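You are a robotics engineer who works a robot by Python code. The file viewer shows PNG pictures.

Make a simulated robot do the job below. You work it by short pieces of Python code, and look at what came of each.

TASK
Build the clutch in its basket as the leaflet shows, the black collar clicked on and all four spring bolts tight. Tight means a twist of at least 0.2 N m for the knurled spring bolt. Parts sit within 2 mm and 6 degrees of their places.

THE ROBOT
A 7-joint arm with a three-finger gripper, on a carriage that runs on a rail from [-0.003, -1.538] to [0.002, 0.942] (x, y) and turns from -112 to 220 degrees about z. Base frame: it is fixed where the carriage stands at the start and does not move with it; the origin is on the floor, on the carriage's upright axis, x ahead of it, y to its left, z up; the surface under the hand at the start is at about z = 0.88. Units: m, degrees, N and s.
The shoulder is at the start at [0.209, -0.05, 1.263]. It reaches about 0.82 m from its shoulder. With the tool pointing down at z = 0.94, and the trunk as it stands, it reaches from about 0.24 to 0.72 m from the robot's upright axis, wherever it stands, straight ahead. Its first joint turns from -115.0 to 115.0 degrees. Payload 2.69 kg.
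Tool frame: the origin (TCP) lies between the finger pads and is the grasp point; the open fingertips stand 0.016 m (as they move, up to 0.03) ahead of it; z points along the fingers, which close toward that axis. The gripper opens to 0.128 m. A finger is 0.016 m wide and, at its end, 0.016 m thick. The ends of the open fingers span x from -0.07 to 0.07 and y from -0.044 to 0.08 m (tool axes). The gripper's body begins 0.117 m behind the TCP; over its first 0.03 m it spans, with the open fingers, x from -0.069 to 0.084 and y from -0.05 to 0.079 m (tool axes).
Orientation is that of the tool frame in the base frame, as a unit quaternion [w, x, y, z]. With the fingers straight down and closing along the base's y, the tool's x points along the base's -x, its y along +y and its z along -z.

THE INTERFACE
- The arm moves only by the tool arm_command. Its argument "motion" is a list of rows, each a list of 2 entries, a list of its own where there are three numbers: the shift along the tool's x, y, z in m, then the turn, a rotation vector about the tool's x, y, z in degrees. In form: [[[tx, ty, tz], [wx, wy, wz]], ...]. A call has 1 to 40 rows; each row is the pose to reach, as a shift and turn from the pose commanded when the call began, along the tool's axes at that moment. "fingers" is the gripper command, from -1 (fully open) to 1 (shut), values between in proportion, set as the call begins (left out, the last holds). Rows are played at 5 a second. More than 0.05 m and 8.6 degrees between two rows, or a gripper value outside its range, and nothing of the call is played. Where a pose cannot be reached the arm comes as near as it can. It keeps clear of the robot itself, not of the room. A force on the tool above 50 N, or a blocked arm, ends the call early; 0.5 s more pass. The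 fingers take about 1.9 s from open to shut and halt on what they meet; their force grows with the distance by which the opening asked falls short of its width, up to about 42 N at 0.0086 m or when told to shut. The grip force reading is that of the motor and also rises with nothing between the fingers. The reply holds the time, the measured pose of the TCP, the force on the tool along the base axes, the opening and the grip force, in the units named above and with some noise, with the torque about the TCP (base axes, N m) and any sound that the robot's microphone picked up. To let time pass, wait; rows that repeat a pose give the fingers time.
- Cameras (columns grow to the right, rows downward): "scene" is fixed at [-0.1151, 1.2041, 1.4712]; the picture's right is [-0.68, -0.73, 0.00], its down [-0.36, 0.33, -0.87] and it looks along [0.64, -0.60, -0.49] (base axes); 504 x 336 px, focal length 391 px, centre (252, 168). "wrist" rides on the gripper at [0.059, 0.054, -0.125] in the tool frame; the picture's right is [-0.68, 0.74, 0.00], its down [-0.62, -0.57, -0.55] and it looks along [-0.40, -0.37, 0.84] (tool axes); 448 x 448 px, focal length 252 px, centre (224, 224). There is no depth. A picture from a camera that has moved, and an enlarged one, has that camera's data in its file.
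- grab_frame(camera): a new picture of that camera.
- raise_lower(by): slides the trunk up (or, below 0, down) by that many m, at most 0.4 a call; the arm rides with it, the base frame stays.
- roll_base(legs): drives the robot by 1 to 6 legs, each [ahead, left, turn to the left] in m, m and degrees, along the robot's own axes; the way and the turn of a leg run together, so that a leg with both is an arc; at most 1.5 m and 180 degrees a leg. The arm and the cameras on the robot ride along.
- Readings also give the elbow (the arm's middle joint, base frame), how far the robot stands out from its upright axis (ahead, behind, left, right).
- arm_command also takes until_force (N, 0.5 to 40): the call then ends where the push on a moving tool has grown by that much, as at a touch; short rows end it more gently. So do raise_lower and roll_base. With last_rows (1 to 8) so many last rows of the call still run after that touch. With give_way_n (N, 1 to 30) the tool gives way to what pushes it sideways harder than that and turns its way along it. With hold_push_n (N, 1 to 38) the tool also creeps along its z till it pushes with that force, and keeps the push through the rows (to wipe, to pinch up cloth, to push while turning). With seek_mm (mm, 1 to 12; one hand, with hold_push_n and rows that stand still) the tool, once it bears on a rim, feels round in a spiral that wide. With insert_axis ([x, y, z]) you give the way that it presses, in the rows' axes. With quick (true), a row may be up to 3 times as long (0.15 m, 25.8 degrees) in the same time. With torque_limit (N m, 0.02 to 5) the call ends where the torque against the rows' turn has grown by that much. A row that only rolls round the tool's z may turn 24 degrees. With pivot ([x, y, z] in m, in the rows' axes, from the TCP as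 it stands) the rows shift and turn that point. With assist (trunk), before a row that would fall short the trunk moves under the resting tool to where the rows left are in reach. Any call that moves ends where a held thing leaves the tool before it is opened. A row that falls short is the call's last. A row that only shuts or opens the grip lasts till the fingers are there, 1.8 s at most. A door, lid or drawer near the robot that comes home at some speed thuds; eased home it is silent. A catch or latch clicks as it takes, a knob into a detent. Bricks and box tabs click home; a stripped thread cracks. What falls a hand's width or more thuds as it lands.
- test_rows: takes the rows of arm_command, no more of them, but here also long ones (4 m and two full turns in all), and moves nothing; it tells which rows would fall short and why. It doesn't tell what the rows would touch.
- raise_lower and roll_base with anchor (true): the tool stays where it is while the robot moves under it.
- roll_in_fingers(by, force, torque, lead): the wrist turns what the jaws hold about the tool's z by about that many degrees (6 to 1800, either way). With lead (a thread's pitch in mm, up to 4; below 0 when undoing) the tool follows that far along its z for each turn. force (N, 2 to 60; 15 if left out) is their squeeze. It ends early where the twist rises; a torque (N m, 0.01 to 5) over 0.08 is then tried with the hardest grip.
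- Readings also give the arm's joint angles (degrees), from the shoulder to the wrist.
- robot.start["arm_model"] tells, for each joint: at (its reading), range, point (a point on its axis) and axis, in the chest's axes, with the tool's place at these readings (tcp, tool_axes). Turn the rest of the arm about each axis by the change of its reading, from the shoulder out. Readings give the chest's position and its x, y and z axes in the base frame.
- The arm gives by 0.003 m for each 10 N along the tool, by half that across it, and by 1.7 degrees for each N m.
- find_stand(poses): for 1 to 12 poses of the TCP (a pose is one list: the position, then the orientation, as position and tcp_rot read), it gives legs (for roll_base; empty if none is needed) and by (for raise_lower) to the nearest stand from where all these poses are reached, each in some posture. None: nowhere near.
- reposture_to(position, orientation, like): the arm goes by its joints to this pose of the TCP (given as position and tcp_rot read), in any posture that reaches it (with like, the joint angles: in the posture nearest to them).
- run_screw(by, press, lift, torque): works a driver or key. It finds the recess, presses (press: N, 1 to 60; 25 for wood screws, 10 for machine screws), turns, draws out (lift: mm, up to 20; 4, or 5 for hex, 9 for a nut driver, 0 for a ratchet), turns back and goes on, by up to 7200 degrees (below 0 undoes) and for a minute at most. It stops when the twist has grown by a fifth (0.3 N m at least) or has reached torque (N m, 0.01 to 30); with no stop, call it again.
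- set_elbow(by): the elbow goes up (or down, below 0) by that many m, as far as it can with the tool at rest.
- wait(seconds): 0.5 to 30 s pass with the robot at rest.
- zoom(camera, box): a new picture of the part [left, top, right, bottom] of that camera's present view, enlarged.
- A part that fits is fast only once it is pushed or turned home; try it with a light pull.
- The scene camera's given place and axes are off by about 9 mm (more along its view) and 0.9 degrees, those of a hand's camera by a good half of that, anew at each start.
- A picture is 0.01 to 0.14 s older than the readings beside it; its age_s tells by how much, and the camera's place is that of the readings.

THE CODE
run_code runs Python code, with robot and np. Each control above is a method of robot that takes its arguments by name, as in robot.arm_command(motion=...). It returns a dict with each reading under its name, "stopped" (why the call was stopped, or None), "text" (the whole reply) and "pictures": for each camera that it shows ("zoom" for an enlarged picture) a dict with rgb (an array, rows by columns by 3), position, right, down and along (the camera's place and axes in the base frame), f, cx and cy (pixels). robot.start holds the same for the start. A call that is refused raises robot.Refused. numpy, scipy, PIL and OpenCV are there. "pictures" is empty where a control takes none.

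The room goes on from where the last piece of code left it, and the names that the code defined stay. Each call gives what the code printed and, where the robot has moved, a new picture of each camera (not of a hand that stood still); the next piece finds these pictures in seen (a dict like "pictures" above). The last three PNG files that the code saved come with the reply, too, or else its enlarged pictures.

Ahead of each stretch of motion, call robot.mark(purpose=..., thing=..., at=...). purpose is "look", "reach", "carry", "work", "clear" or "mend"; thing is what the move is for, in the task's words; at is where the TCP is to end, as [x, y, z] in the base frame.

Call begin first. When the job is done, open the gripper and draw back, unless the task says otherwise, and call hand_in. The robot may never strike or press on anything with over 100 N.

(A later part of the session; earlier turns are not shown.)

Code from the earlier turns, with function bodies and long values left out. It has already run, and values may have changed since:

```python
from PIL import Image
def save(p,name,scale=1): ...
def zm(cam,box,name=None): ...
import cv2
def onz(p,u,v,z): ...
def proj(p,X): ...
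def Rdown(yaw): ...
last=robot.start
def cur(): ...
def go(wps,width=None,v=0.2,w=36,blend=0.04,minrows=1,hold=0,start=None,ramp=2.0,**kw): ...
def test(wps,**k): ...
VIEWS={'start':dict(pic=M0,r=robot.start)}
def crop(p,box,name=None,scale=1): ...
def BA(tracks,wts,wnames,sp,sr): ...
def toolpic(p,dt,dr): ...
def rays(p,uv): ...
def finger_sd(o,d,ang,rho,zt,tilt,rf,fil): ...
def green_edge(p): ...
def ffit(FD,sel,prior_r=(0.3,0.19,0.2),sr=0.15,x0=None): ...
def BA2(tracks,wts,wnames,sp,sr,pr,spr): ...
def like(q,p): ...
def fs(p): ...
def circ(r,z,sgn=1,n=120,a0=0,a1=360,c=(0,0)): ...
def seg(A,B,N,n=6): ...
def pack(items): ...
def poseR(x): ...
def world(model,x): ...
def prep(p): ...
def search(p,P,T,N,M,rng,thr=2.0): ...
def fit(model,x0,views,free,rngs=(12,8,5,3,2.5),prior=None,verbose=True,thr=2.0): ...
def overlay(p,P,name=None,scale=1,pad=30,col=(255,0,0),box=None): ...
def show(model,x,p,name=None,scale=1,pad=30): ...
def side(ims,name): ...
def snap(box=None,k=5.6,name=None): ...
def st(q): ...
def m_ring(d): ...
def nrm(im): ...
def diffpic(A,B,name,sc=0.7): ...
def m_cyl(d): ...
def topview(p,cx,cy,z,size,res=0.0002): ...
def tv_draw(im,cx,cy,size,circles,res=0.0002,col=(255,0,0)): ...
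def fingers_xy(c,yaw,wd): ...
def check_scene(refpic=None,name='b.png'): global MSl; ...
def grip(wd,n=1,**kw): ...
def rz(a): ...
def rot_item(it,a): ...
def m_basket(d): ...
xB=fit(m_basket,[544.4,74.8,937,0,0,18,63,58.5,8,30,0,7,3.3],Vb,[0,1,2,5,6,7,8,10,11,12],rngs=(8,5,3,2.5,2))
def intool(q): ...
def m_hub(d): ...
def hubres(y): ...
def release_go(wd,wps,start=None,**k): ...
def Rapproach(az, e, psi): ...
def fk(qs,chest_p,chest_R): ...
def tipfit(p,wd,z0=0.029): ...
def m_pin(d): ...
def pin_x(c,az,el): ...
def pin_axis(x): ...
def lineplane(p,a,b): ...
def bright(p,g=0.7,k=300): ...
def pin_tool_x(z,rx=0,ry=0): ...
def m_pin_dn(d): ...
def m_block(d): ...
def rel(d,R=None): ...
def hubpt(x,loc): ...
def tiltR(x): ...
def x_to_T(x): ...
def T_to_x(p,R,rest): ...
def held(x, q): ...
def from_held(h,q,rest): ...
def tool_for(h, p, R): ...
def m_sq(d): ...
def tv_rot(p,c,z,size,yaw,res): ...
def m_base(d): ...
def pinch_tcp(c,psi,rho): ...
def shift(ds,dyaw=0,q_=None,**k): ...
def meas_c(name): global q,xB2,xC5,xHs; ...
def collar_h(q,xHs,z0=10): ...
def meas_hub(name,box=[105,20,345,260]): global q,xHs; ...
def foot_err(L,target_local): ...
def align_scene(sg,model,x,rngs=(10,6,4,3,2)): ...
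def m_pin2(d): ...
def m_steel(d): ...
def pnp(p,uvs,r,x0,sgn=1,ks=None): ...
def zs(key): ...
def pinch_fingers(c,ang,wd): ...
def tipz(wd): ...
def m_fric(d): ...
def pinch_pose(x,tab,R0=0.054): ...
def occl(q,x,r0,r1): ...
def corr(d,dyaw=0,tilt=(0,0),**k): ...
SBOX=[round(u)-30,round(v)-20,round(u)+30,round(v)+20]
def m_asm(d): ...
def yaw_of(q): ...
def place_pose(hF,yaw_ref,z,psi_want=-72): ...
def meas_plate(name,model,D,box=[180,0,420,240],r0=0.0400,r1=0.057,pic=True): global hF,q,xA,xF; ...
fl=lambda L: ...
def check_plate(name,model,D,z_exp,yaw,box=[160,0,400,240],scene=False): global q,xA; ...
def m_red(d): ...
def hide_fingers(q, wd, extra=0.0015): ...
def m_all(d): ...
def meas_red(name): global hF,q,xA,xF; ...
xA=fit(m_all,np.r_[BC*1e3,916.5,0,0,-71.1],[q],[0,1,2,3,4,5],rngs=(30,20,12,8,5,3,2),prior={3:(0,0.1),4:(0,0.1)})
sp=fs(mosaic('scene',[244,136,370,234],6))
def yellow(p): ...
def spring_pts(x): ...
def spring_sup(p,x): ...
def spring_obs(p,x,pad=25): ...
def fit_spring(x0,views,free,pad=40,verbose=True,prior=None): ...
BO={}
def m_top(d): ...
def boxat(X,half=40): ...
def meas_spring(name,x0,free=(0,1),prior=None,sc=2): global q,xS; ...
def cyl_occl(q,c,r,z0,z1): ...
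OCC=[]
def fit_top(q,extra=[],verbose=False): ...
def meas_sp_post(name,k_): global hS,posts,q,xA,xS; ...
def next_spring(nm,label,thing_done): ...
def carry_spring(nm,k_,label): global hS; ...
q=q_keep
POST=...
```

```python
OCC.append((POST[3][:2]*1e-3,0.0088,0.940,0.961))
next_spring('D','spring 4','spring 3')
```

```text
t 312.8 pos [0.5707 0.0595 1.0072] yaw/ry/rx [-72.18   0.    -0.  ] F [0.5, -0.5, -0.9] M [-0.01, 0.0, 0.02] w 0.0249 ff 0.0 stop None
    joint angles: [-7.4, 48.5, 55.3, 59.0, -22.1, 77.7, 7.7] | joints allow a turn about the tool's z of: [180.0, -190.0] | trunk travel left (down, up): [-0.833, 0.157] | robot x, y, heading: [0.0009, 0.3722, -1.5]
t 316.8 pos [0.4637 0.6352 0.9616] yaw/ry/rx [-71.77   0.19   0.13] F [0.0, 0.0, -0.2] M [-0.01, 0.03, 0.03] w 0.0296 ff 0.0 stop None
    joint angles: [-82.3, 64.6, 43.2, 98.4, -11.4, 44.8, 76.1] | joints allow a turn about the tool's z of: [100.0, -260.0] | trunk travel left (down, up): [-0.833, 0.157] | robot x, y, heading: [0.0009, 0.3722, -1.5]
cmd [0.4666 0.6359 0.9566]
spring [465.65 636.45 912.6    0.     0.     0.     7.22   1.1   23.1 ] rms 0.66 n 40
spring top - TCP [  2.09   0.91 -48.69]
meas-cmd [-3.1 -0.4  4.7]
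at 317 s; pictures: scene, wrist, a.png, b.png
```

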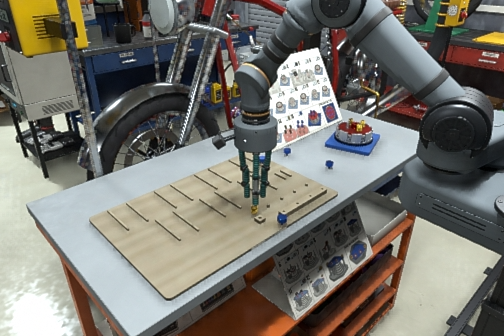

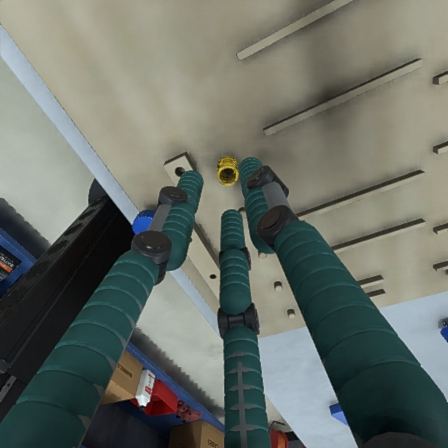

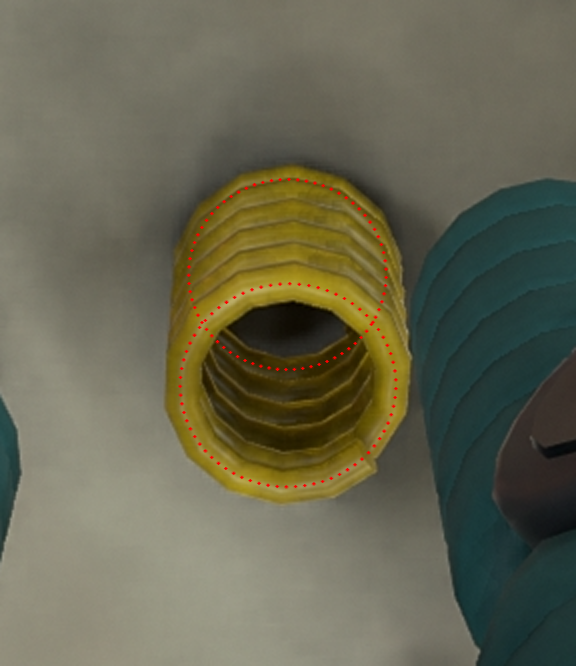

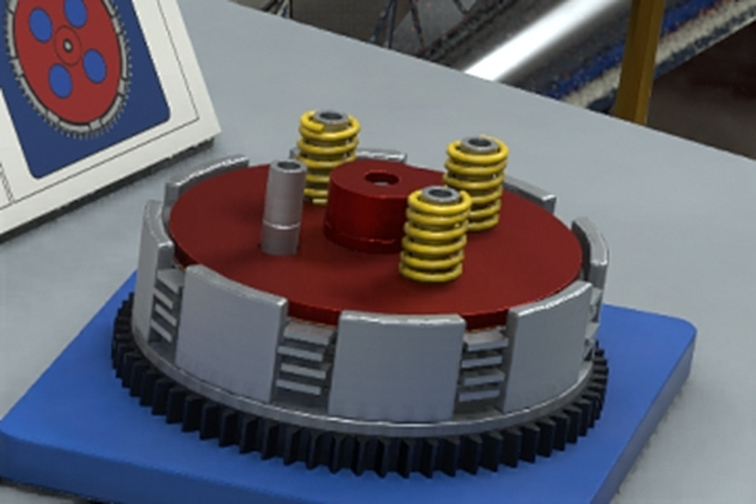

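```python
shift([(1.0,0.7,-12),(1.0,0.7,-27.2)],v=0.05,blend=0.01,hold=1,until_force=4)
meas_spring('sDb',xS,sc=1.2)
```

```text
t 318.6 pos [0.467  0.6361 0.932 ] yaw/ry/rx [-71.77   0.19   0.13] F [-0.4, 0.1, -0.4] M [0.01, -0.01, -0.04] w 0.0302 ff 0.1 stop None
    joint angles: [-82.3, 64.7, 47.8, 97.7, -10.0, 40.2, 77.2] | joints allow a turn about the tool's z of: [100.0, -260.0] | trunk travel left (down, up): [-0.833, 0.157] | robot x, y, heading: [0.0009, 0.3722, -1.5]
spring [465.98 636.58 912.6    0.     0.     0.     7.22   1.1   23.1 ] rms 0.98 n 43
spring top - TCP [ -0.77   0.21 -19.04]
at 319 s; pictures: scene, wrist, a.png
```

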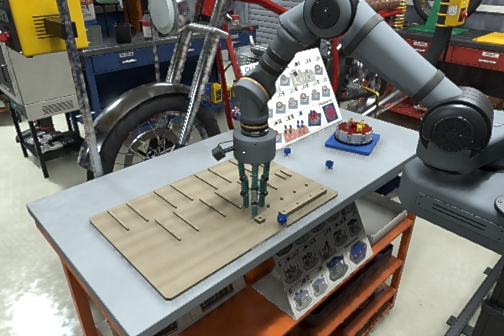

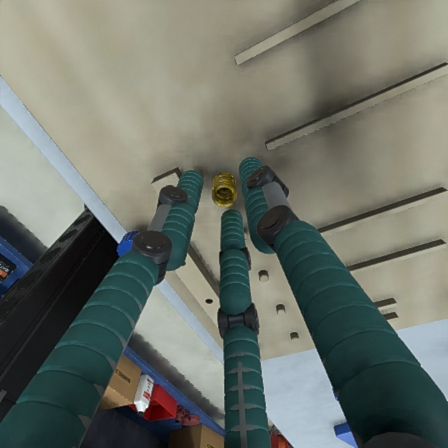

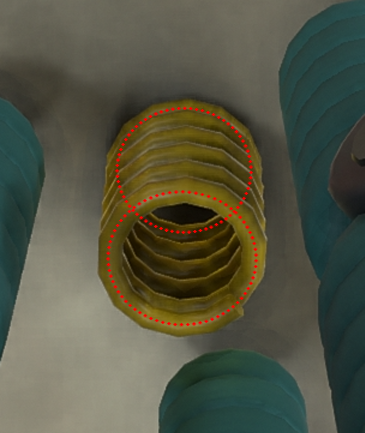

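```python
carry_spring('D',0,'spring 4')
```

```text
t 319.7 pos [0.4669 0.6359 0.9321] yaw/ry/rx [-71.77   0.19   0.13] F [-0.1, 0.0, -0.4] M [-0.03, 0.0, -0.01] w 0.0166 ff 23.7 stop None
    mean force: [0.02, 0.19, -0.16] | joint angles: [-82.3, 64.7, 47.7, 97.7, -10.0, 40.2, 77.2] | joints allow a turn about the tool's z of: [100.0, -260.0] | trunk travel left (down, up): [-0.833, 0.157] | robot x, y, heading: [0.0009, 0.3722, -1.5]
spring [465.99 636.52 912.6   -0.69  -0.53   0.     7.22   1.1   23.1 ] rms 0.42 n 17
spring top - TCP [ -0.62   0.34 -19.18]
t 323.9 pos [0.5578 0.1027 1.0126] yaw/ry/rx [-72.02  -0.35  -0.11] F [-0.2, -0.2, -0.9] M [0.03, 0.01, 0.01] w 0.0166 ff 24.1 stop None
    joint angles: [-17.1, 57.6, 49.8, 68.9, -19.9, 71.8, 10.2] | joints allow a turn about the tool's z of: [170.0, -190.0] | trunk travel left (down, up): [-0.833, 0.157] | robot x, y, heading: [0.0009, 0.3722, -1.5]
spring [556.94 103.13 993.64  -2.26  -1.66  -0.33   7.22   1.1   23.1 ] rms 0.38 n 20
hub [544.53  75.11 917.05   0.02   0.11 -71.2 ] post - spring bottom [-0.06 -0.86 -6.29] bottom in tool [-0.21 -0.21 42.26]
meas-cmd [0.5 1.9 1.7]
at 324 s; pictures: scene, wrist, a.png
```

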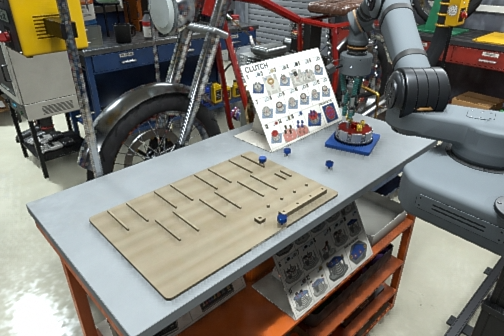

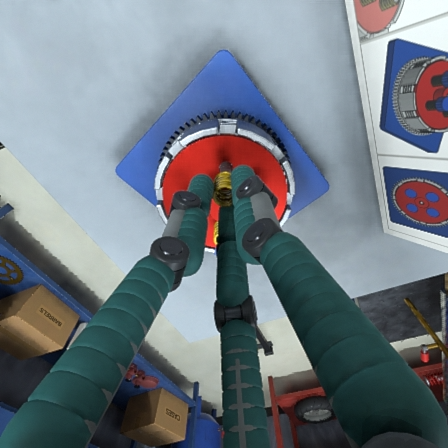

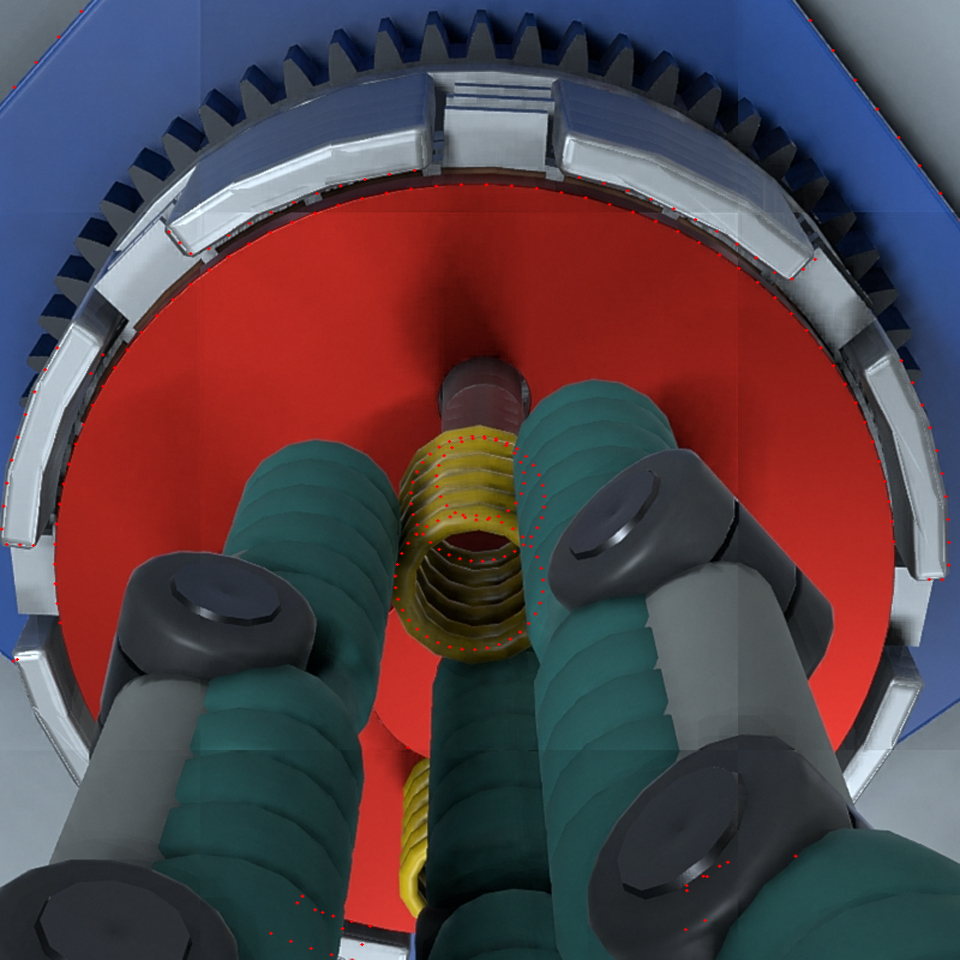

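```python
shift([(0.3,-0.45,-2),(0.3,-0.45,-10),(0.3,-0.45,-24.8)],v=0.022,blend=0.001,hold=1,until_force=3)
meas_sp_post('sDe',0)
```

```text
t 326.0 pos [0.5566 0.1007 0.9883] yaw/ry/rx [-72.02  -0.35  -0.11] F [0.7, -0.7, 0.0] M [0.01, 0.0, 0.01] w 0.0166 ff 23.8 stop None
    joint angles: [-17.9, 58.7, 52.5, 69.5, -18.5, 67.8, 11.2] | joints allow a turn about the tool's z of: [170.0, -190.0] | trunk travel left (down, up): [-0.833, 0.157] | robot x, y, heading: [0.0009, 0.3722, -1.5]
spring [555.91 101.67 968.85  -2.88  -2.69  -0.3    7.22   1.1   23.1 ] rms 0.54 n 20
hub [544.59  74.72 916.31  -0.09   0.01 -71.13] post - spring bottom [ 0.5   0.58 17.71] bottom in tool [-0.08 -0.16 42.24]
at 326 s; pictures: scene, wrist, a.png
```

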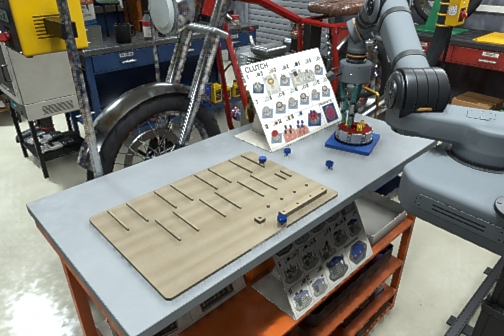

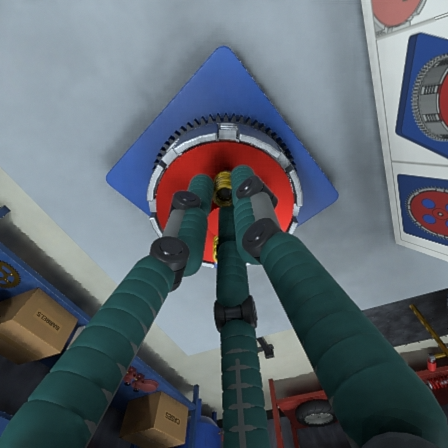

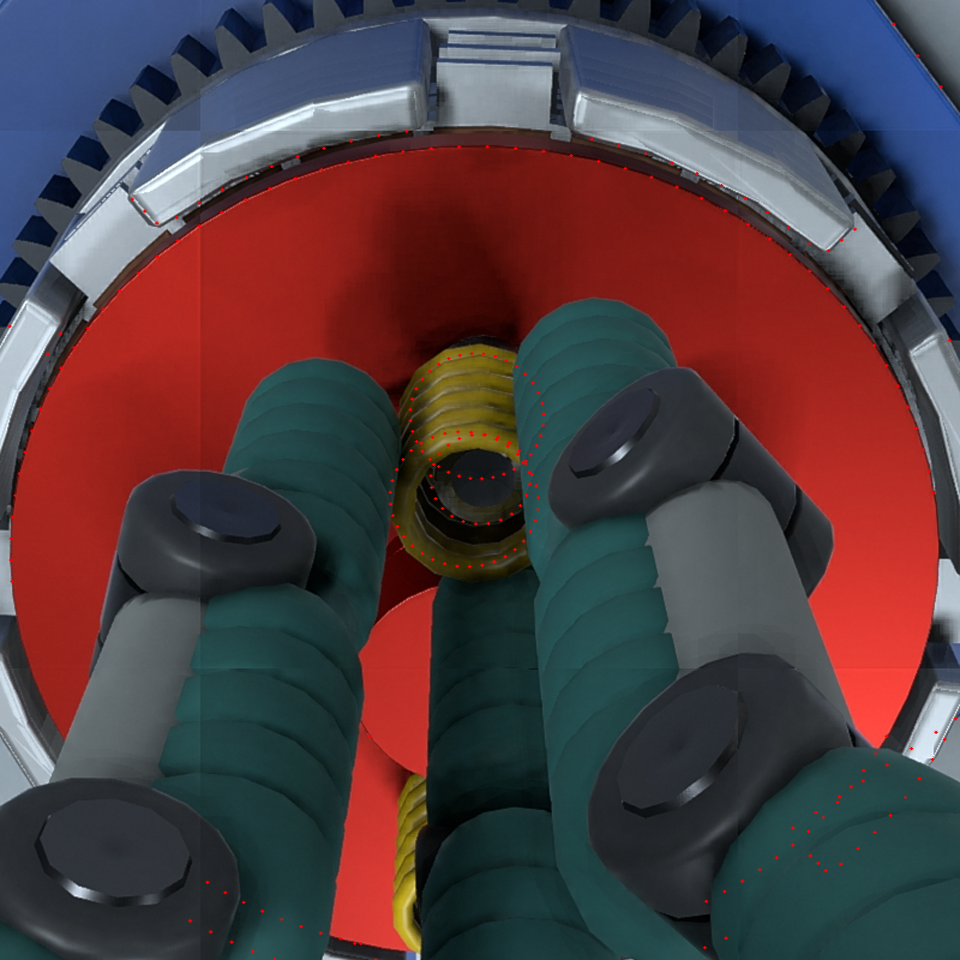

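```python
ims=[]
for nm in 'dab':
    c=proj(fs(seen['scene']),(BO[nm][:3]-[0,0,12])[None]*1e-3)[0]
    z_=fs(zm('scene',[float(round(c[0])-42),float(round(c[1])-28),float(round(c[0])+42),float(round(c[1])+28)]))
    c2=proj(z_,(BO[nm][:3]-[0,0,12])[None]*1e-3)[0]
    cc=crop(z_,[c2[0]-50,c2[1]-55,c2[0]+50,c2[1]+55],None,5); ims.append(cc['rgb']); VIEWS['sb'+nm]=cc
    print(nm,[ (dz,proj(cc,(BO[nm][:3]-[0,0,dz])[None]*1e-3)[0].round(0)) for dz in (0,12,25)], 'px/mm',cc['f']/np.dot(BO[nm][:3]*1e-3-cc['position'],cc['along'])*1e-3)
Image.fromarray(np.hstack(ims)).save('a.png')
p=VIEWS['F1g']; c=proj(p,POST[0][None]*1e-3)[0]; c3=proj(p,POST[3][None]*1e-3)[0]
side([bright(crop(p,[c[0]-70,c[1]-70,c[0]+70,c[1]+70],None,5))['rgb'] if isinstance(bright(crop(p,[c[0]-70,c[1]-70,c[0]+70,c[1]+70],None,5)),dict) else bright(crop(p,[c[0]-70,c[1]-70,c[0]+70,c[1]+70],None,5)),crop(p,[c3[0]-70,c3[1]-70,c3[0]+70,c3[1]+70],None,5)['rgb']],'b.png')
```

```text
d [(0, array([258., 156.])), (12, array([252., 277.])), (25, array([246., 406.]))] px/mm 12.421742258663484
a [(0, array([260., 172.])), (12, array([248., 274.])), (25, array([236., 384.]))] px/mm 9.66957050632207
b [(0, array([256., 179.])), (12, array([251., 277.])), (25, array([246., 382.]))] px/mm 9.08876599755338
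at 326 s; pictures: a.png, b.png
```

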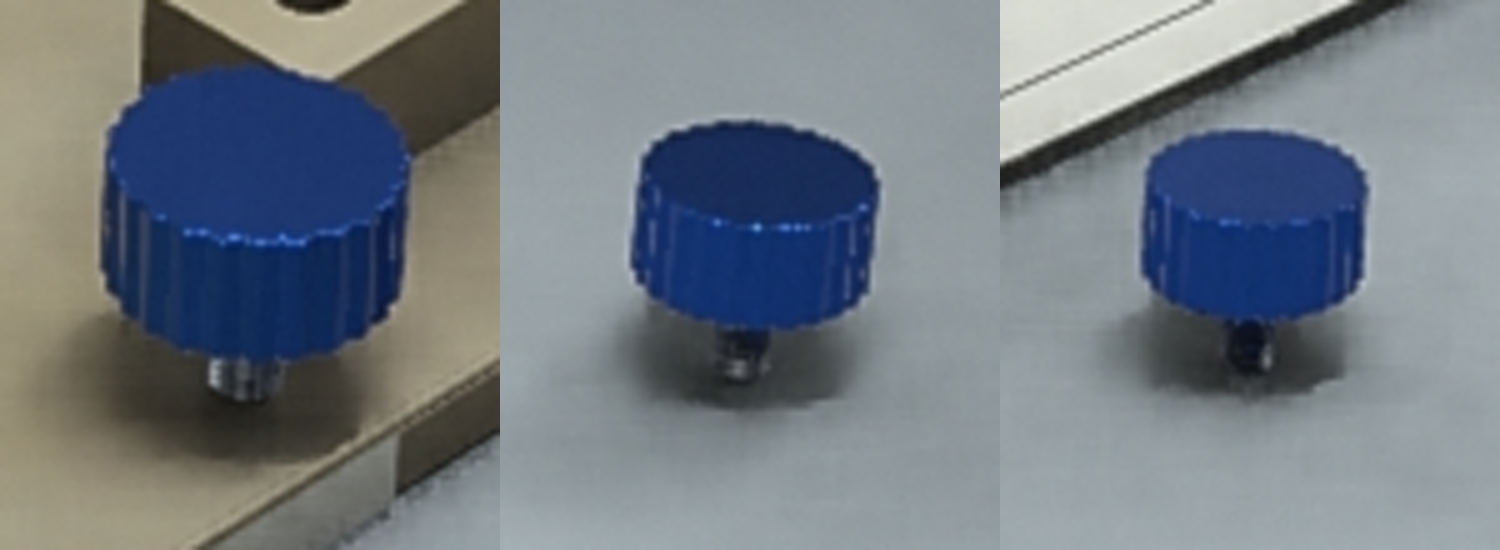

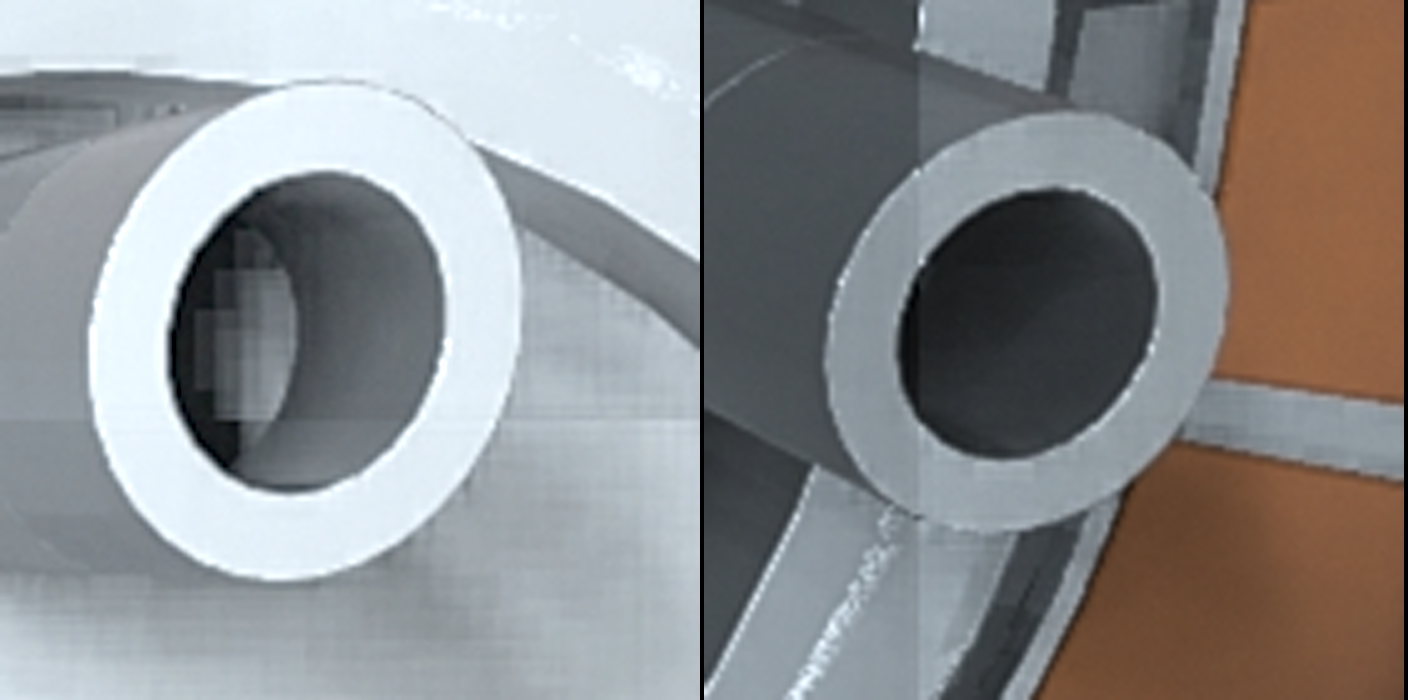

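```python
DB=np.array([12.0,11.3])
for nm,zt in (('a',903.6),('b',903.6),('c',912.1),('d',912.1)):
    c=onz(sp,*proj(sp,BO[nm][None,:3]*1e-3)[0],zt*1e-3)*1e3
    BO[nm]=fit(m_cyl,np.r_[c,0,0,0,DB],[sp],[0,1],rngs=(6,4,3,2),verbose=False); print(nm,BO[nm][:3].round(1),end=' ')
    if nm!='d':
        qq=VIEWS['bolt_'+nm+'_sC']; qq['vis']=hide_fingers(qq,0.0295); xb_=fit(m_cyl,BO[nm],[qq],[0,1],rngs=(30,20,12,6,3,2),verbose=False); del qq['vis']; print('wrist',xb_[:3].round(1))
def meas_bolt(name,x0,free=(0,1),prior=None,sc=1.6):
    global q,xB
    q=snap(boxat(x0[:3]*1e-3-[0,0,0.004]),name=name); q['vis']=hide_fingers(q,last['width'],0.0005)
    xB=fit(m_cyl,x0,[q],free,rngs=(40,25,14,8,5,4),prior=prior); P,T,N,M=world(m_cyl,xB); face=((np.array(q['position'])-P)*N).sum(1)>0
    overlay(q,P[q['vis'](P,None)&((M==0)|face)],'a.png',scale=sc,pad=90); del q['vis']; print('bolt top - TCP',(xB[:3]-q['pt']*1e3).round(2))
OCC.append((POST[0][:2]*1e-3,0.0088,0.940,0.961))
p0,R0=st(q)
robot.mark(purpose='clear',thing='spring 4',at=(p0+[0,0,0.022]).tolist())
release_go(0.025,[(p0+[0,0,0.022],R0)],start=(p0,R0),v=0.1,hold=0,ramp=1)
Ph=np.r_[BO['a'][:2]*1e-3,0.947]; Rp=Rdown(-72)
robot.mark(purpose='reach',thing='spring bolt 1',at=[*Ph[:2],0.922])
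p1,R1=cur(); d=(Ph-p1)[:2]; d=d/np.linalg.norm(d)
go([(np.r_[Ph[:2]-0.04*d,1.008],Rp),(Ph,Rp)],width=0.038,v=0.2,hold=1,blend=0.05,ramp=3)
meas_bolt('baa',BO['a']); print('meas-cmd',((q['pt']-Ph)*1e3).round(1))
save(fs(zm('scene',SBOX)),'b.png',1.5)
```

```text
a [487.3 290.5 903.6] wrist [487.3 291.8 903.6]
b [638.4 318.8 903.6] wrist [638.1 319.6 903.6]
c [640.2 433.1 912.1] wrist [639.4 434.3 912.1]
d [385.  620.6 912.1] t 327.3 pos [0.5568 0.1018 1.0103] yaw/ry/rx [-72.02  -0.35  -0.11] F [0.7, -0.4, 0.0] M [0.0, 0.0, 0.01] w 0.0248 ff 0.1 stop None
    joint angles: [-16.9, 57.5, 49.6, 69.5, -19.7, 71.3, 10.3] | joints allow a turn about the tool's z of: [170.0, -190.0] | trunk travel left (down, up): [-0.833, 0.157] | robot x, y, heading: [0.0009, 0.3722, -1.5]
t 329.7 pos [0.4859 0.2888 0.9483] yaw/ry/rx [-72.02   0.23  -0.12] F [-0.1, -0.3, 0.1] M [-0.03, 0.05, 0.01] w 0.0374 ff 0.1 stop None
    joint angles: [-53.6, 83.9, 44.6, 100.3, -10.9, 41.0, 29.9] | joints allow a turn about the tool's z of: [140.0, -210.0] | trunk travel left (down, up): [-0.833, 0.157] | robot x, y, heading: [0.0009, 0.3722, -1.5]
fit [487.01 292.03 903.6    0.     0.     0.    12.    11.3 ] 
 +- [0.05 0.05 0.   0.   0.   0.   0.   0.  ] n [84] inl 47 med 0.85
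bolt top - TCP [  0.24   2.9  -44.57]
meas-cmd [-0.6 -1.3  1.2]
at 330 s; pictures: scene, wrist, a.png, b.png
```

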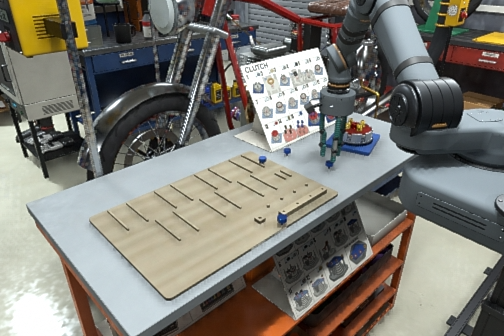

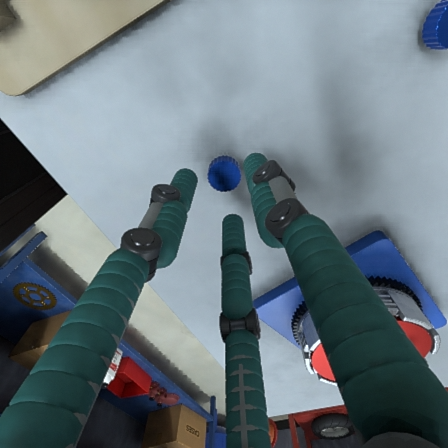

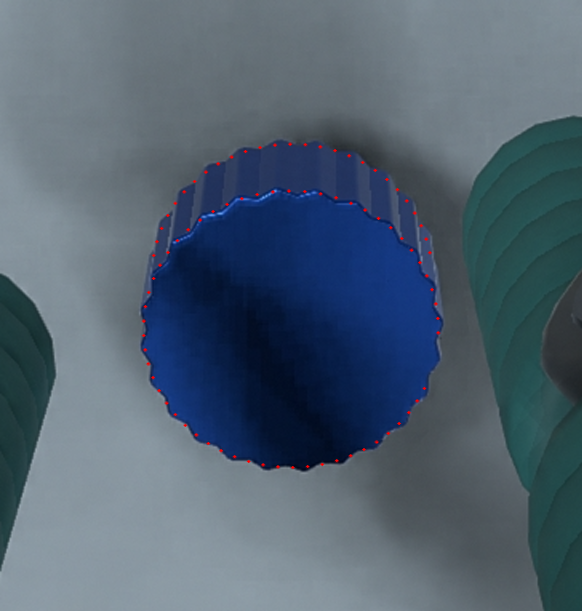

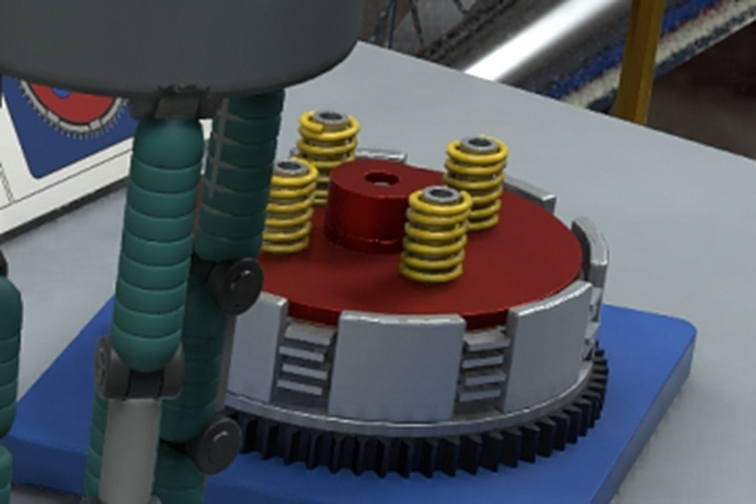

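```python
shift([(0.3,1.7,-10),(0.3,1.7,-26.6)],v=0.05,blend=0.01,hold=1)
meas_bolt('bab',xB,sc=1.2)
```

```text
t 331.1 pos [0.4889 0.2902 0.9205] yaw/ry/rx [-72.02   0.23  -0.12] F [0.2, 0.4, 0.4] M [0.0, 0.02, -0.01] w 0.0374 ff 0.1 stop None
    joint angles: [-53.9, 83.9, 48.7, 99.7, -9.8, 36.9, 31.4] | joints allow a turn about the tool's z of: [140.0, -210.0] | trunk travel left (down, up): [-0.833, 0.157] | robot x, y, heading: [0.0009, 0.3722, -1.5]
fit [486.85 291.59 903.6    0.     0.     0.    12.    11.3 ] 
 +- [0.05 0.05 0.   0.   0.   0.   0.   0.  ] n [85] inl 35 med 1.21
bolt top - TCP [ -1.86   1.32 -17.27]
at 331 s; pictures: scene, wrist, a.png
```

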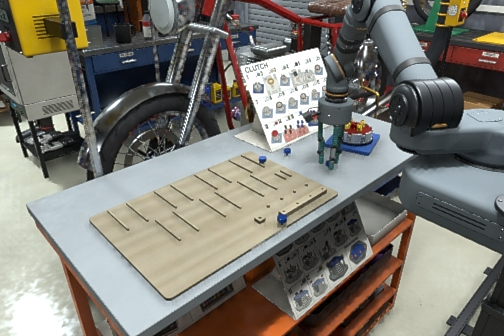

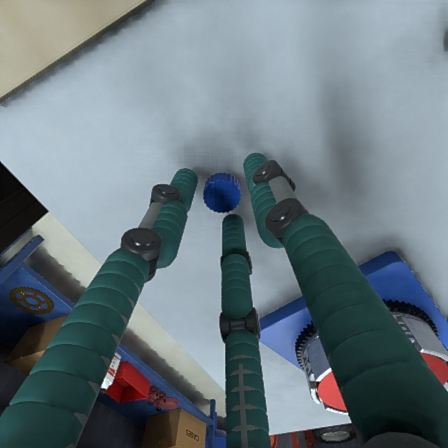

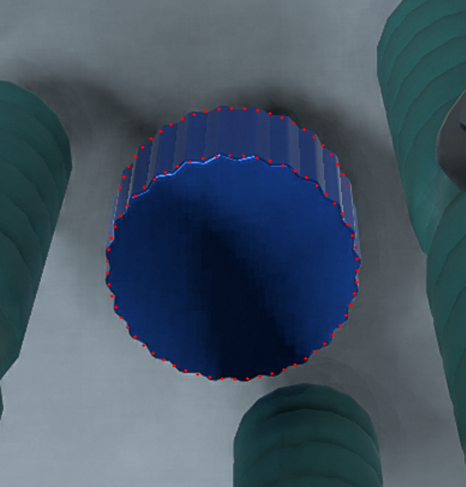

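```python
shift([(-1.2,0.8,0)],v=0.02,hold=1)
meas_bolt('bab2',xB,sc=1.2)
```

```text
t 331.8 pos [0.4857 0.2926 0.9216] yaw/ry/rx [-72.02   0.23  -0.12] F [0.4, -0.1, -0.3] M [-0.02, -0.01, 0.0] w 0.0374 ff 0.0 stop None
    joint angles: [-54.3, 84.2, 48.6, 100.2, -9.7, 36.5, 31.6] | joints allow a turn about the tool's z of: [140.0, -210.0] | trunk travel left (down, up): [-0.833, 0.157] | robot x, y, heading: [0.0009, 0.3722, -1.5]
fit [485.81 291.71 903.6    0.     0.     0.    12.    11.3 ] 
 +- [0.05 0.05 0.   0.   0.   0.   0.   0.  ] n [74] inl 36 med 1.07
bolt top - TCP [ -0.26  -0.83 -18.06]
at 332 s; pictures: scene, wrist, a.png
```

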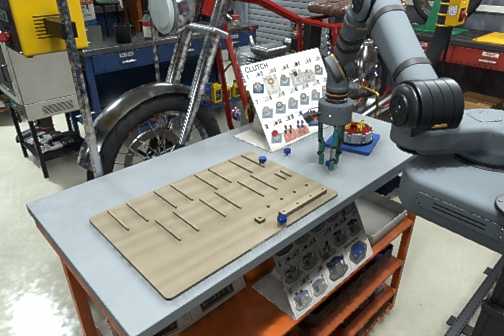

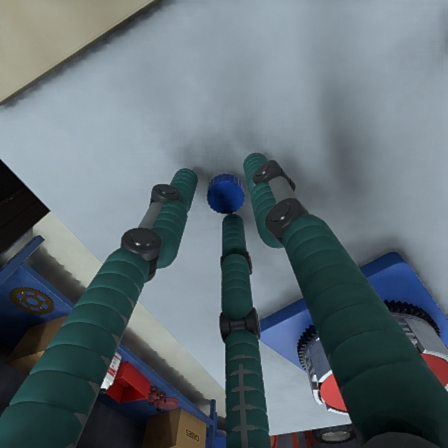

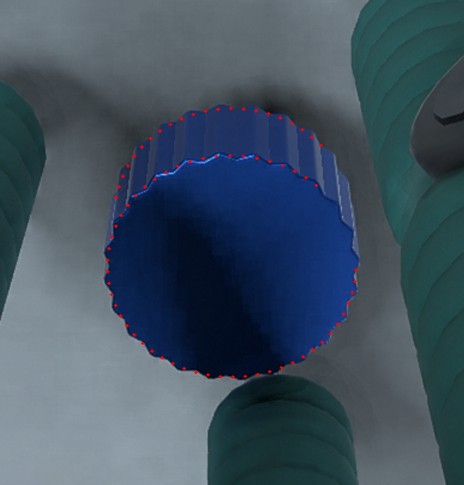

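```python
q0=VIEWS['bab']; 
xb_=fit(m_cyl,np.r_[486.85,291.59,903.6,0,0,0,DB],[q0],[0,1],rngs=(5,4),verbose=False)
th=np.radians(np.arange(0,360,1.0)); rs=np.arange(10.8,13.2,0.02); prep(q0)
PP=np.array([[xb_[0]+r_*np.cos(t_),xb_[1]+r_*np.sin(t_),903.6] for t_ in th for r_ in rs])*1e-3
uv=(proj(q0,PP)-0.5).astype(np.float32).reshape(len(th),len(rs),2); pr=cv2.remap(q0['blur'],uv[...,0],uv[...,1],cv2.INTER_LINEAR)
g=np.linalg.norm(pr[:,4:]-pr[:,:-4],axis=2); rr=rs[2:-2][g.argmax(1)]
k=(np.degrees(th)>150)&(np.degrees(th)<340)
best=max(range(16,36),key=lambda n:abs(((rr[k]-rr[k].mean())*np.exp(1j*n*th[k])).sum())); c=((rr[k]-rr[k].mean())*np.exp(1j*best*th[k])).mean()*2
print('flutes',best,'mean r',rr[k].mean(),'amp',abs(c),'phase',np.degrees(np.angle(c))/best, rr[k].max(),rr[k].min())
NK=best
def m_knurl(d):
    r0,h_,a=d[0]*1e-3,d[1]*1e-3,0.18e-3; t=np.linspace(0,2*np.pi,NK*8,endpoint=False); r_=r0+a*np.cos(NK*t); dr=-a*NK*np.sin(NK*t)
    er=np.c_[np.cos(t),np.sin(t),0*t]; et=np.c_[-np.sin(t),np.cos(t),0*t]; T=dr[:,None]*er+r_[:,None]*et; T/=np.linalg.norm(T,axis=1)[:,None]
    P=r_[:,None]*er; return pack([(P,T,er,0),(P-[0,0,h_],T,er,1)])
xk_=fit(m_knurl,np.r_[xb_[:5],np.degrees(np.angle(c))/best,DB],[q0],[0,1,5,6,7],rngs=(4,3,2)); DK=xk_[6:]
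xk_=fit(m_knurl,xk_,[q0],[0,1,3,4,5],rngs=(4,3,2))
show(m_knurl,xk_,q0,'b.png',scale=3,pad=30)
```

```text
flutes 24 mean r 12.062116402116377 amp 0.23530424920829787 phase -4.590203094600262 12.379999999999967 11.75999999999998
fit [486.84 291.51 903.6    0.     0.    -4.7   12.03  11.76] 
 +- [0.01 0.02 0.   0.   0.   0.17 0.01 0.07] n [277] inl 261 med 0.32
fit [486.83 291.5  903.6    0.19  -0.13  -4.69  12.03  11.76] 
 +- [0.02 0.01 0.   0.14 0.17 0.18 0.   0.  ] n [279] inl 260 med 0.32
at 332 s; pictures: b.png
```

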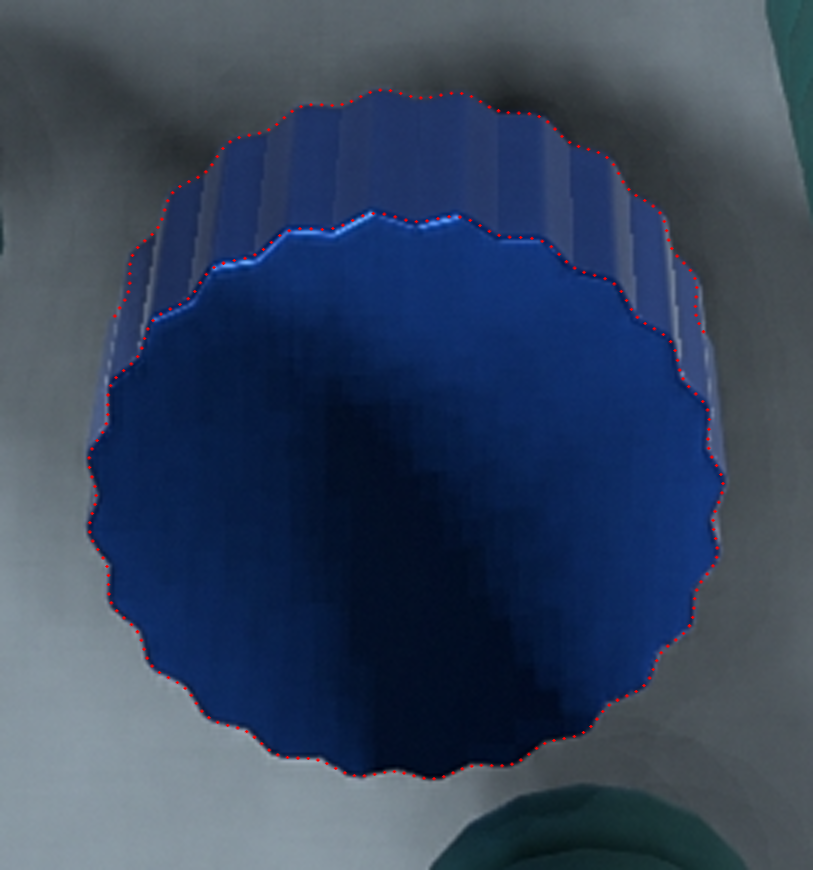

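```python
def fit_bolt(q,x0,free=(0,1,3,4),prior=None,rng0=(20,12,8,5,4),verbose=True):
    x=fit(m_cyl,np.r_[x0[:6],DK],[q],free,rngs=rng0,prior=prior,verbose=False); res=[]
    for yw in np.arange(0,15,3.75):
        y=x.copy(); y[5]=yw; y=fit(m_knurl,y,[q],list(free)+[5],rngs=(4,3,2),prior=prior,verbose=False)
        P,T,N,M=world(m_knurl,y); i,tg,n=search(q,P,T,N,M,2); e=((proj(q,P[i])-tg)*n).sum(1); res.append(((np.abs(e)<0.7).sum(),len(e),y))
    n_,m_,y=max(res,key=lambda r:r[0])
    if verbose: print('bolt',y[:6].round(2),'inl',n_,'/',m_)
    return y
def meas_bolt(name,x0,free=(0,1),prior=None,sc=1.6,rng0=(40,25,14,8,5,4)):
    global q,xB
    q=snap(boxat(x0[:3]*1e-3-[0,0,0.004]),name=name); q['vis']=hide_fingers(q,last['width'],0.0005)
    xB=fit_bolt(q,x0,free,prior,rng0); P,T,N,M=world(m_knurl,xB); face=((np.array(q['position'])-P)*N).sum(1)>0
    overlay(q,P[q['vis'](P,None)&((M==0)|face)],'a.png',scale=sc,pad=90); del q['vis']; print('bolt top - TCP',(xB[:3]-q['pt']*1e3).round(2))
grip(0.015)
meas_bolt('bac',np.r_[q['pt'][:2]*1e3,xB[2:]],free=(0,1,3,4),rng0=(12,8,5,4),sc=2.5)
hB=held(xB,q); print('tip in tool',hB[0]*1e3+hB[1]@[0,0,-22.6])
```

```text
t 332.8 pos [0.4857 0.2926 0.9216] yaw/ry/rx [-72.02   0.23  -0.12] F [0.3, 0.6, 0.3] M [0.02, -0.02, 0.0] w 0.0242 ff 36.3 stop None
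    mean force: [0.05, 0.1, -0.12] | joint angles: [-54.3, 84.2, 48.5, 100.2, -9.7, 36.5, 31.6] | joints allow a turn about the tool's z of: [140.0, -210.0] | trunk travel left (down, up): [-0.833, 0.157] | robot x, y, heading: [0.0009, 0.3722, -1.5]
bolt [485.1  292.14 903.6    0.55  -0.27   8.37] inl 92 / 117
bolt top - TCP [ -0.91  -0.4  -18.07]
tip in tool [ 0.0586 -0.5704 40.67  ]
at 333 s; pictures: scene, wrist, a.png
```

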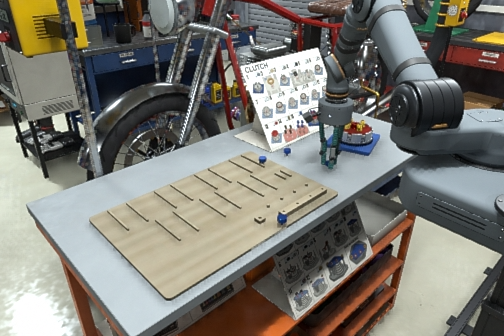

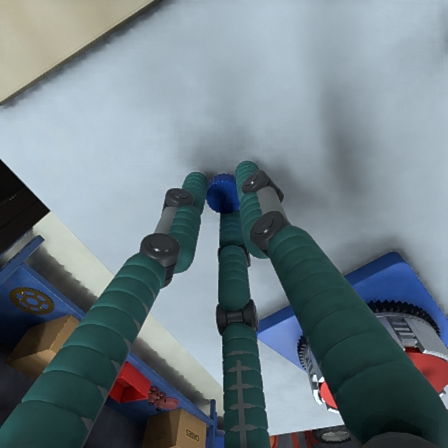

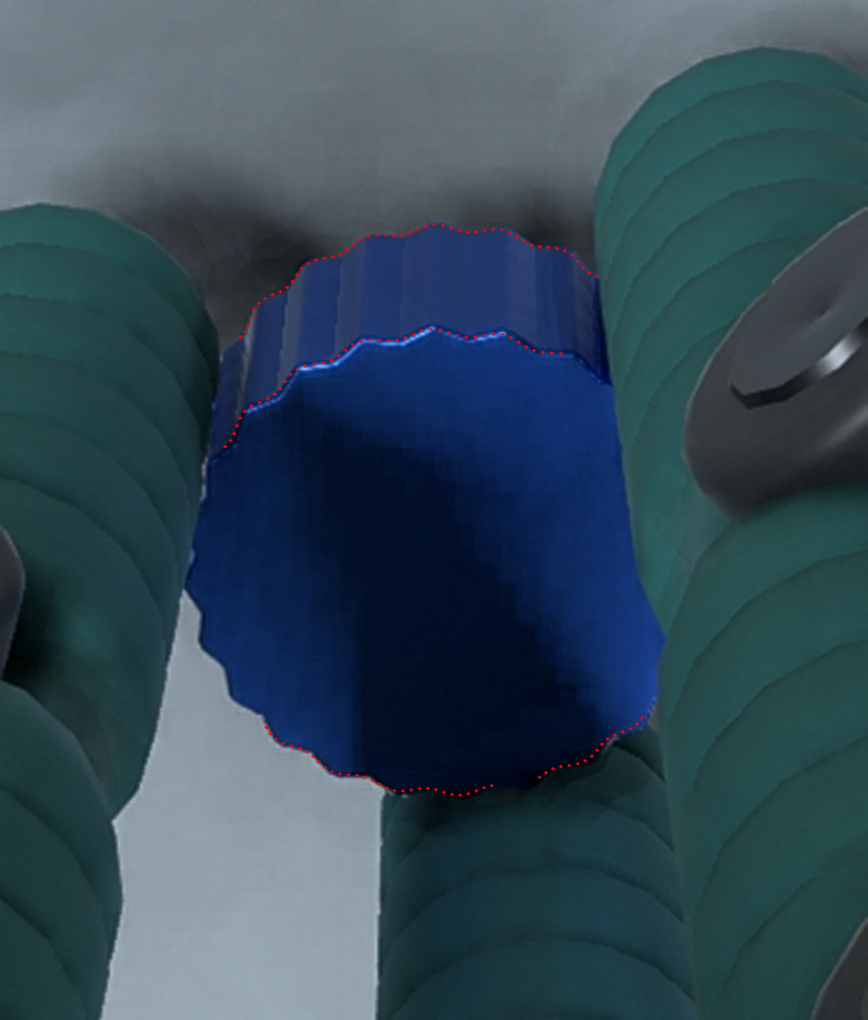

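```python
def meas_b_post(name,k_,scene=True):
    global q,xB,hB,xA,posts
    q=snap([104,60,344,300],name=name); q['vis']=hide_fingers(q,last['width'],0.0005)
    xB=fit_bolt(q,from_held(hB,q,DK),(0,1,3,4),rng0=(8,5,4)); hB=held(xB,q); del q['vis']
    xA,posts,P=fit_top(q,[cyl_occl(q,xB[:2]*1e-3,0.013,xB[2]*1e-3-0.012,xB[2]*1e-3)])
    Pb=(xB[:3]+poseR(xB)@[0,0,-22.6]); print('hub',xA.round(2),'post - bolt tip',(posts[k_]-Pb).round(2),'tip in tool',(q['Rt'].T@(Pb-q['pt']*1e3)).round(2))
    c=proj(q,posts[k_][None]*1e-3)[0]
    overlay(q,np.vstack([P,world(m_cyl,xB)[0][:60],circ(0.00493,0,1,24)[0]+posts[k_]*1e-3]),'a.png',scale=1.0,box=[c[0]-450,c[1]-450,c[0]+450,c[1]+350])
    if scene:
        sg=fs(zm('scene',SBOX)); VIEWS[name+'s']=sg; c=proj(sg,POST[k_][None]*1e-3)[0]; crop(sg,[c[0]-70,c[1]-60,c[0]+70,c[1]+50],'b.png',6)
def carry_bolt(nm,k_,label,yaw=-72,zc=1.025):
    p0,R0=st(q); Rp=Rdown(yaw); tip=hB[0]+hB[1]@[0,0,-0.0226]
    Pt=POST[k_]*1e-3+[0,0,0.0055]-Rp.apply(tip)
    robot.mark(purpose='carry',thing=label,at=[*Pt[:2],Pt[2]-0.008])
    d=(Pt-p0)[:2]; d=d/np.linalg.norm(d)
    wps=[(p0+[0,0,0.03],R0),(np.r_[p0[:2]+0.04*d,zc],R0),(np.r_[Pt[:2],zc],Rp),(Pt,Rp)]
    t=test(wps,start=(p0,R0))
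    if 'every row' not in t: print(t); return
    go(wps,start=(p0,R0),v=0.2,w=40,blend=0.025,hold=1,ramp=3.5)
    meas_b_post('b'+nm+'d',k_); print('meas-cmd',((q['pt']-Pt)*1e3).round(1))
carry_bolt('a',1,'spring bolt 1')
```

```text
t 335.3 pos [0.5177 0.0874 1.0083] yaw/ry/rx [-72.02  -0.02   0.41] F [-1.5, 0.2, -1.2] M [0.0, 0.0, 0.02] w 0.0242 ff 35.7 stop None
    joint angles: [-19.9, 65.8, 48.5, 73.5, -18.5, 68.4, 5.8] | joints allow a turn about the tool's z of: [170.0, -190.0] | trunk travel left (down, up): [-0.833, 0.157] | robot x, y, heading: [0.0009, 0.3722, -1.5]
bolt [517.66  87.71 989.98   0.87  -0.08   8.44] inl 81 / 112
hub [544.63  75.48 916.27  -0.11   0.16 -71.31] post - bolt tip [ 0.83  0.49 -3.82] tip in tool [ 0.05 -0.7  40.67]
meas-cmd [ 0.   0.2 -1.9]
at 335 s; pictures: scene, wrist, a.png, b.png
```

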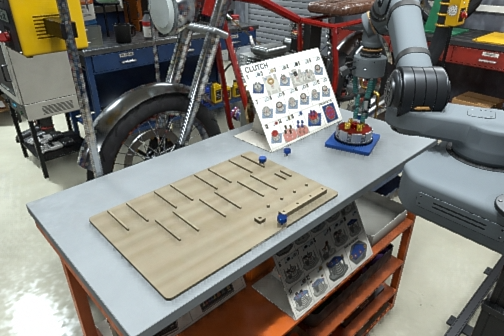

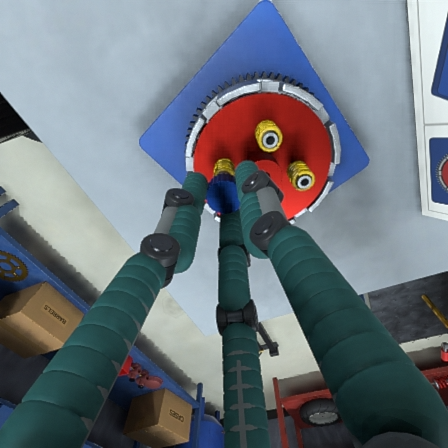

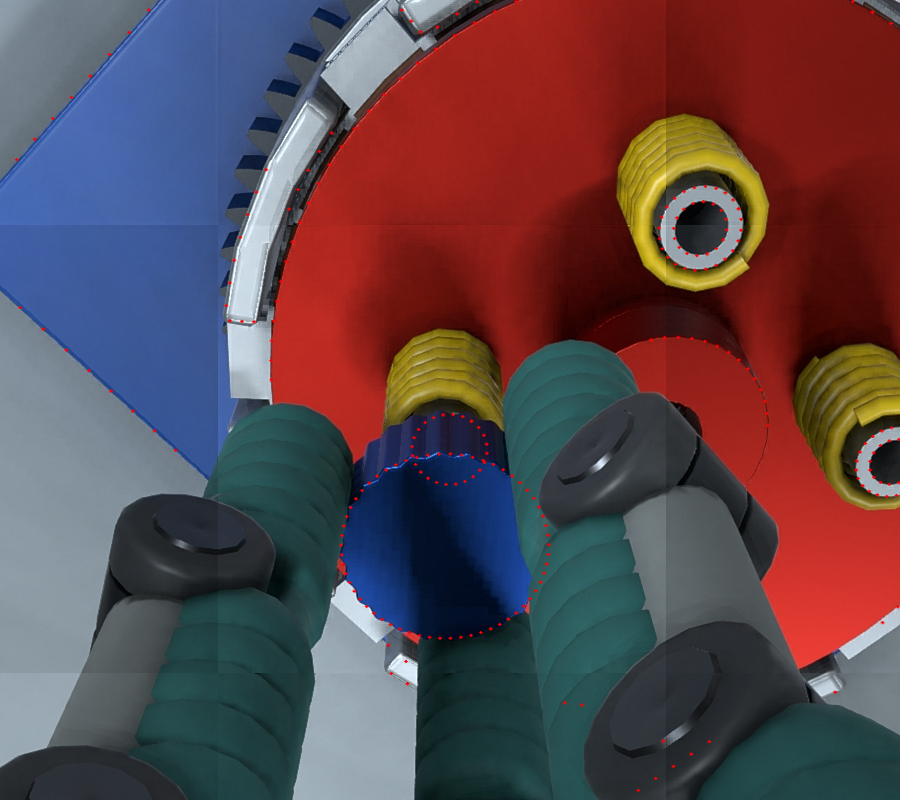

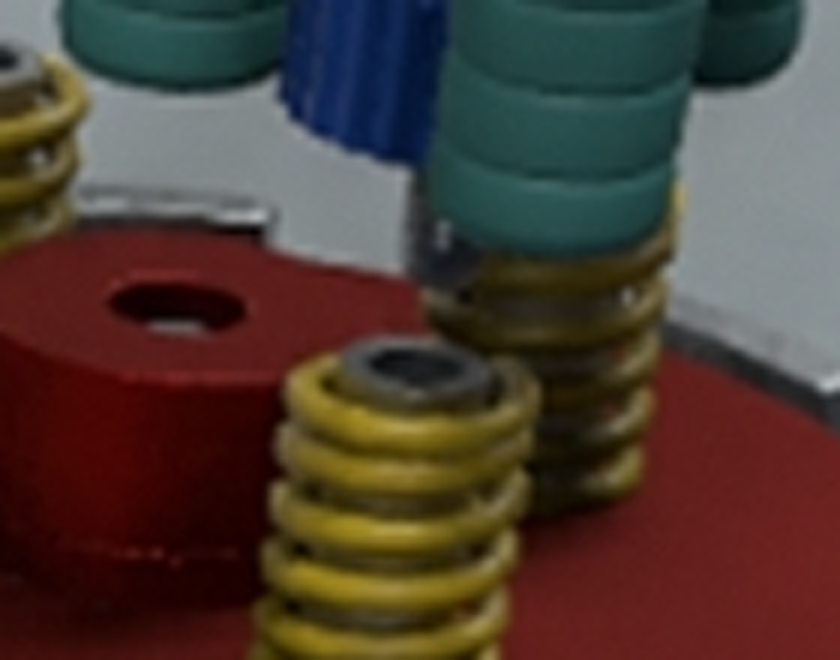

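```python
shift([(0.7,0.4,-1),(0.7,0.4,-13)],v=0.012,blend=0.0005,hold=1,until_force=3)
meas_b_post('bae',1)
```

```text
t 337.1 pos [0.5181 0.0875 1.0011] yaw/ry/rx [-72.18  -0.11   0.35] F [0.8, -0.5, -0.8] M [0.0, -0.04, 0.01] w 0.0242 ff 36.2 stop stopped in row 6: the force on the tool changed by as much as was asked; the commanded pose now lies on the row's line, as far along as the tool got
    joint angles: [-20.1, 65.9, 49.3, 73.6, -18.1, 67.2, 6.2] | joints allow a turn about the tool's z of: [170.0, -190.0] | trunk travel left (down, up): [-0.835, 0.155] | robot x, y, heading: [0.0009, 0.3722, -1.5] | stopped in row 6: the force on the tool changed by as much as was asked; the commanded pose now lies on the row's line, as far along as the tool got
bolt [517.47  86.45 983.47   0.73  -0.11   8.36] inl 96 / 112
hub [543.85  74.55 915.73  -0.02   0.21 -71.3 ] post - bolt tip [0.26 0.81 2.19] tip in tool [ 0.03 -0.69 40.67]
at 337 s; pictures: scene, wrist, a.png, b.png
```

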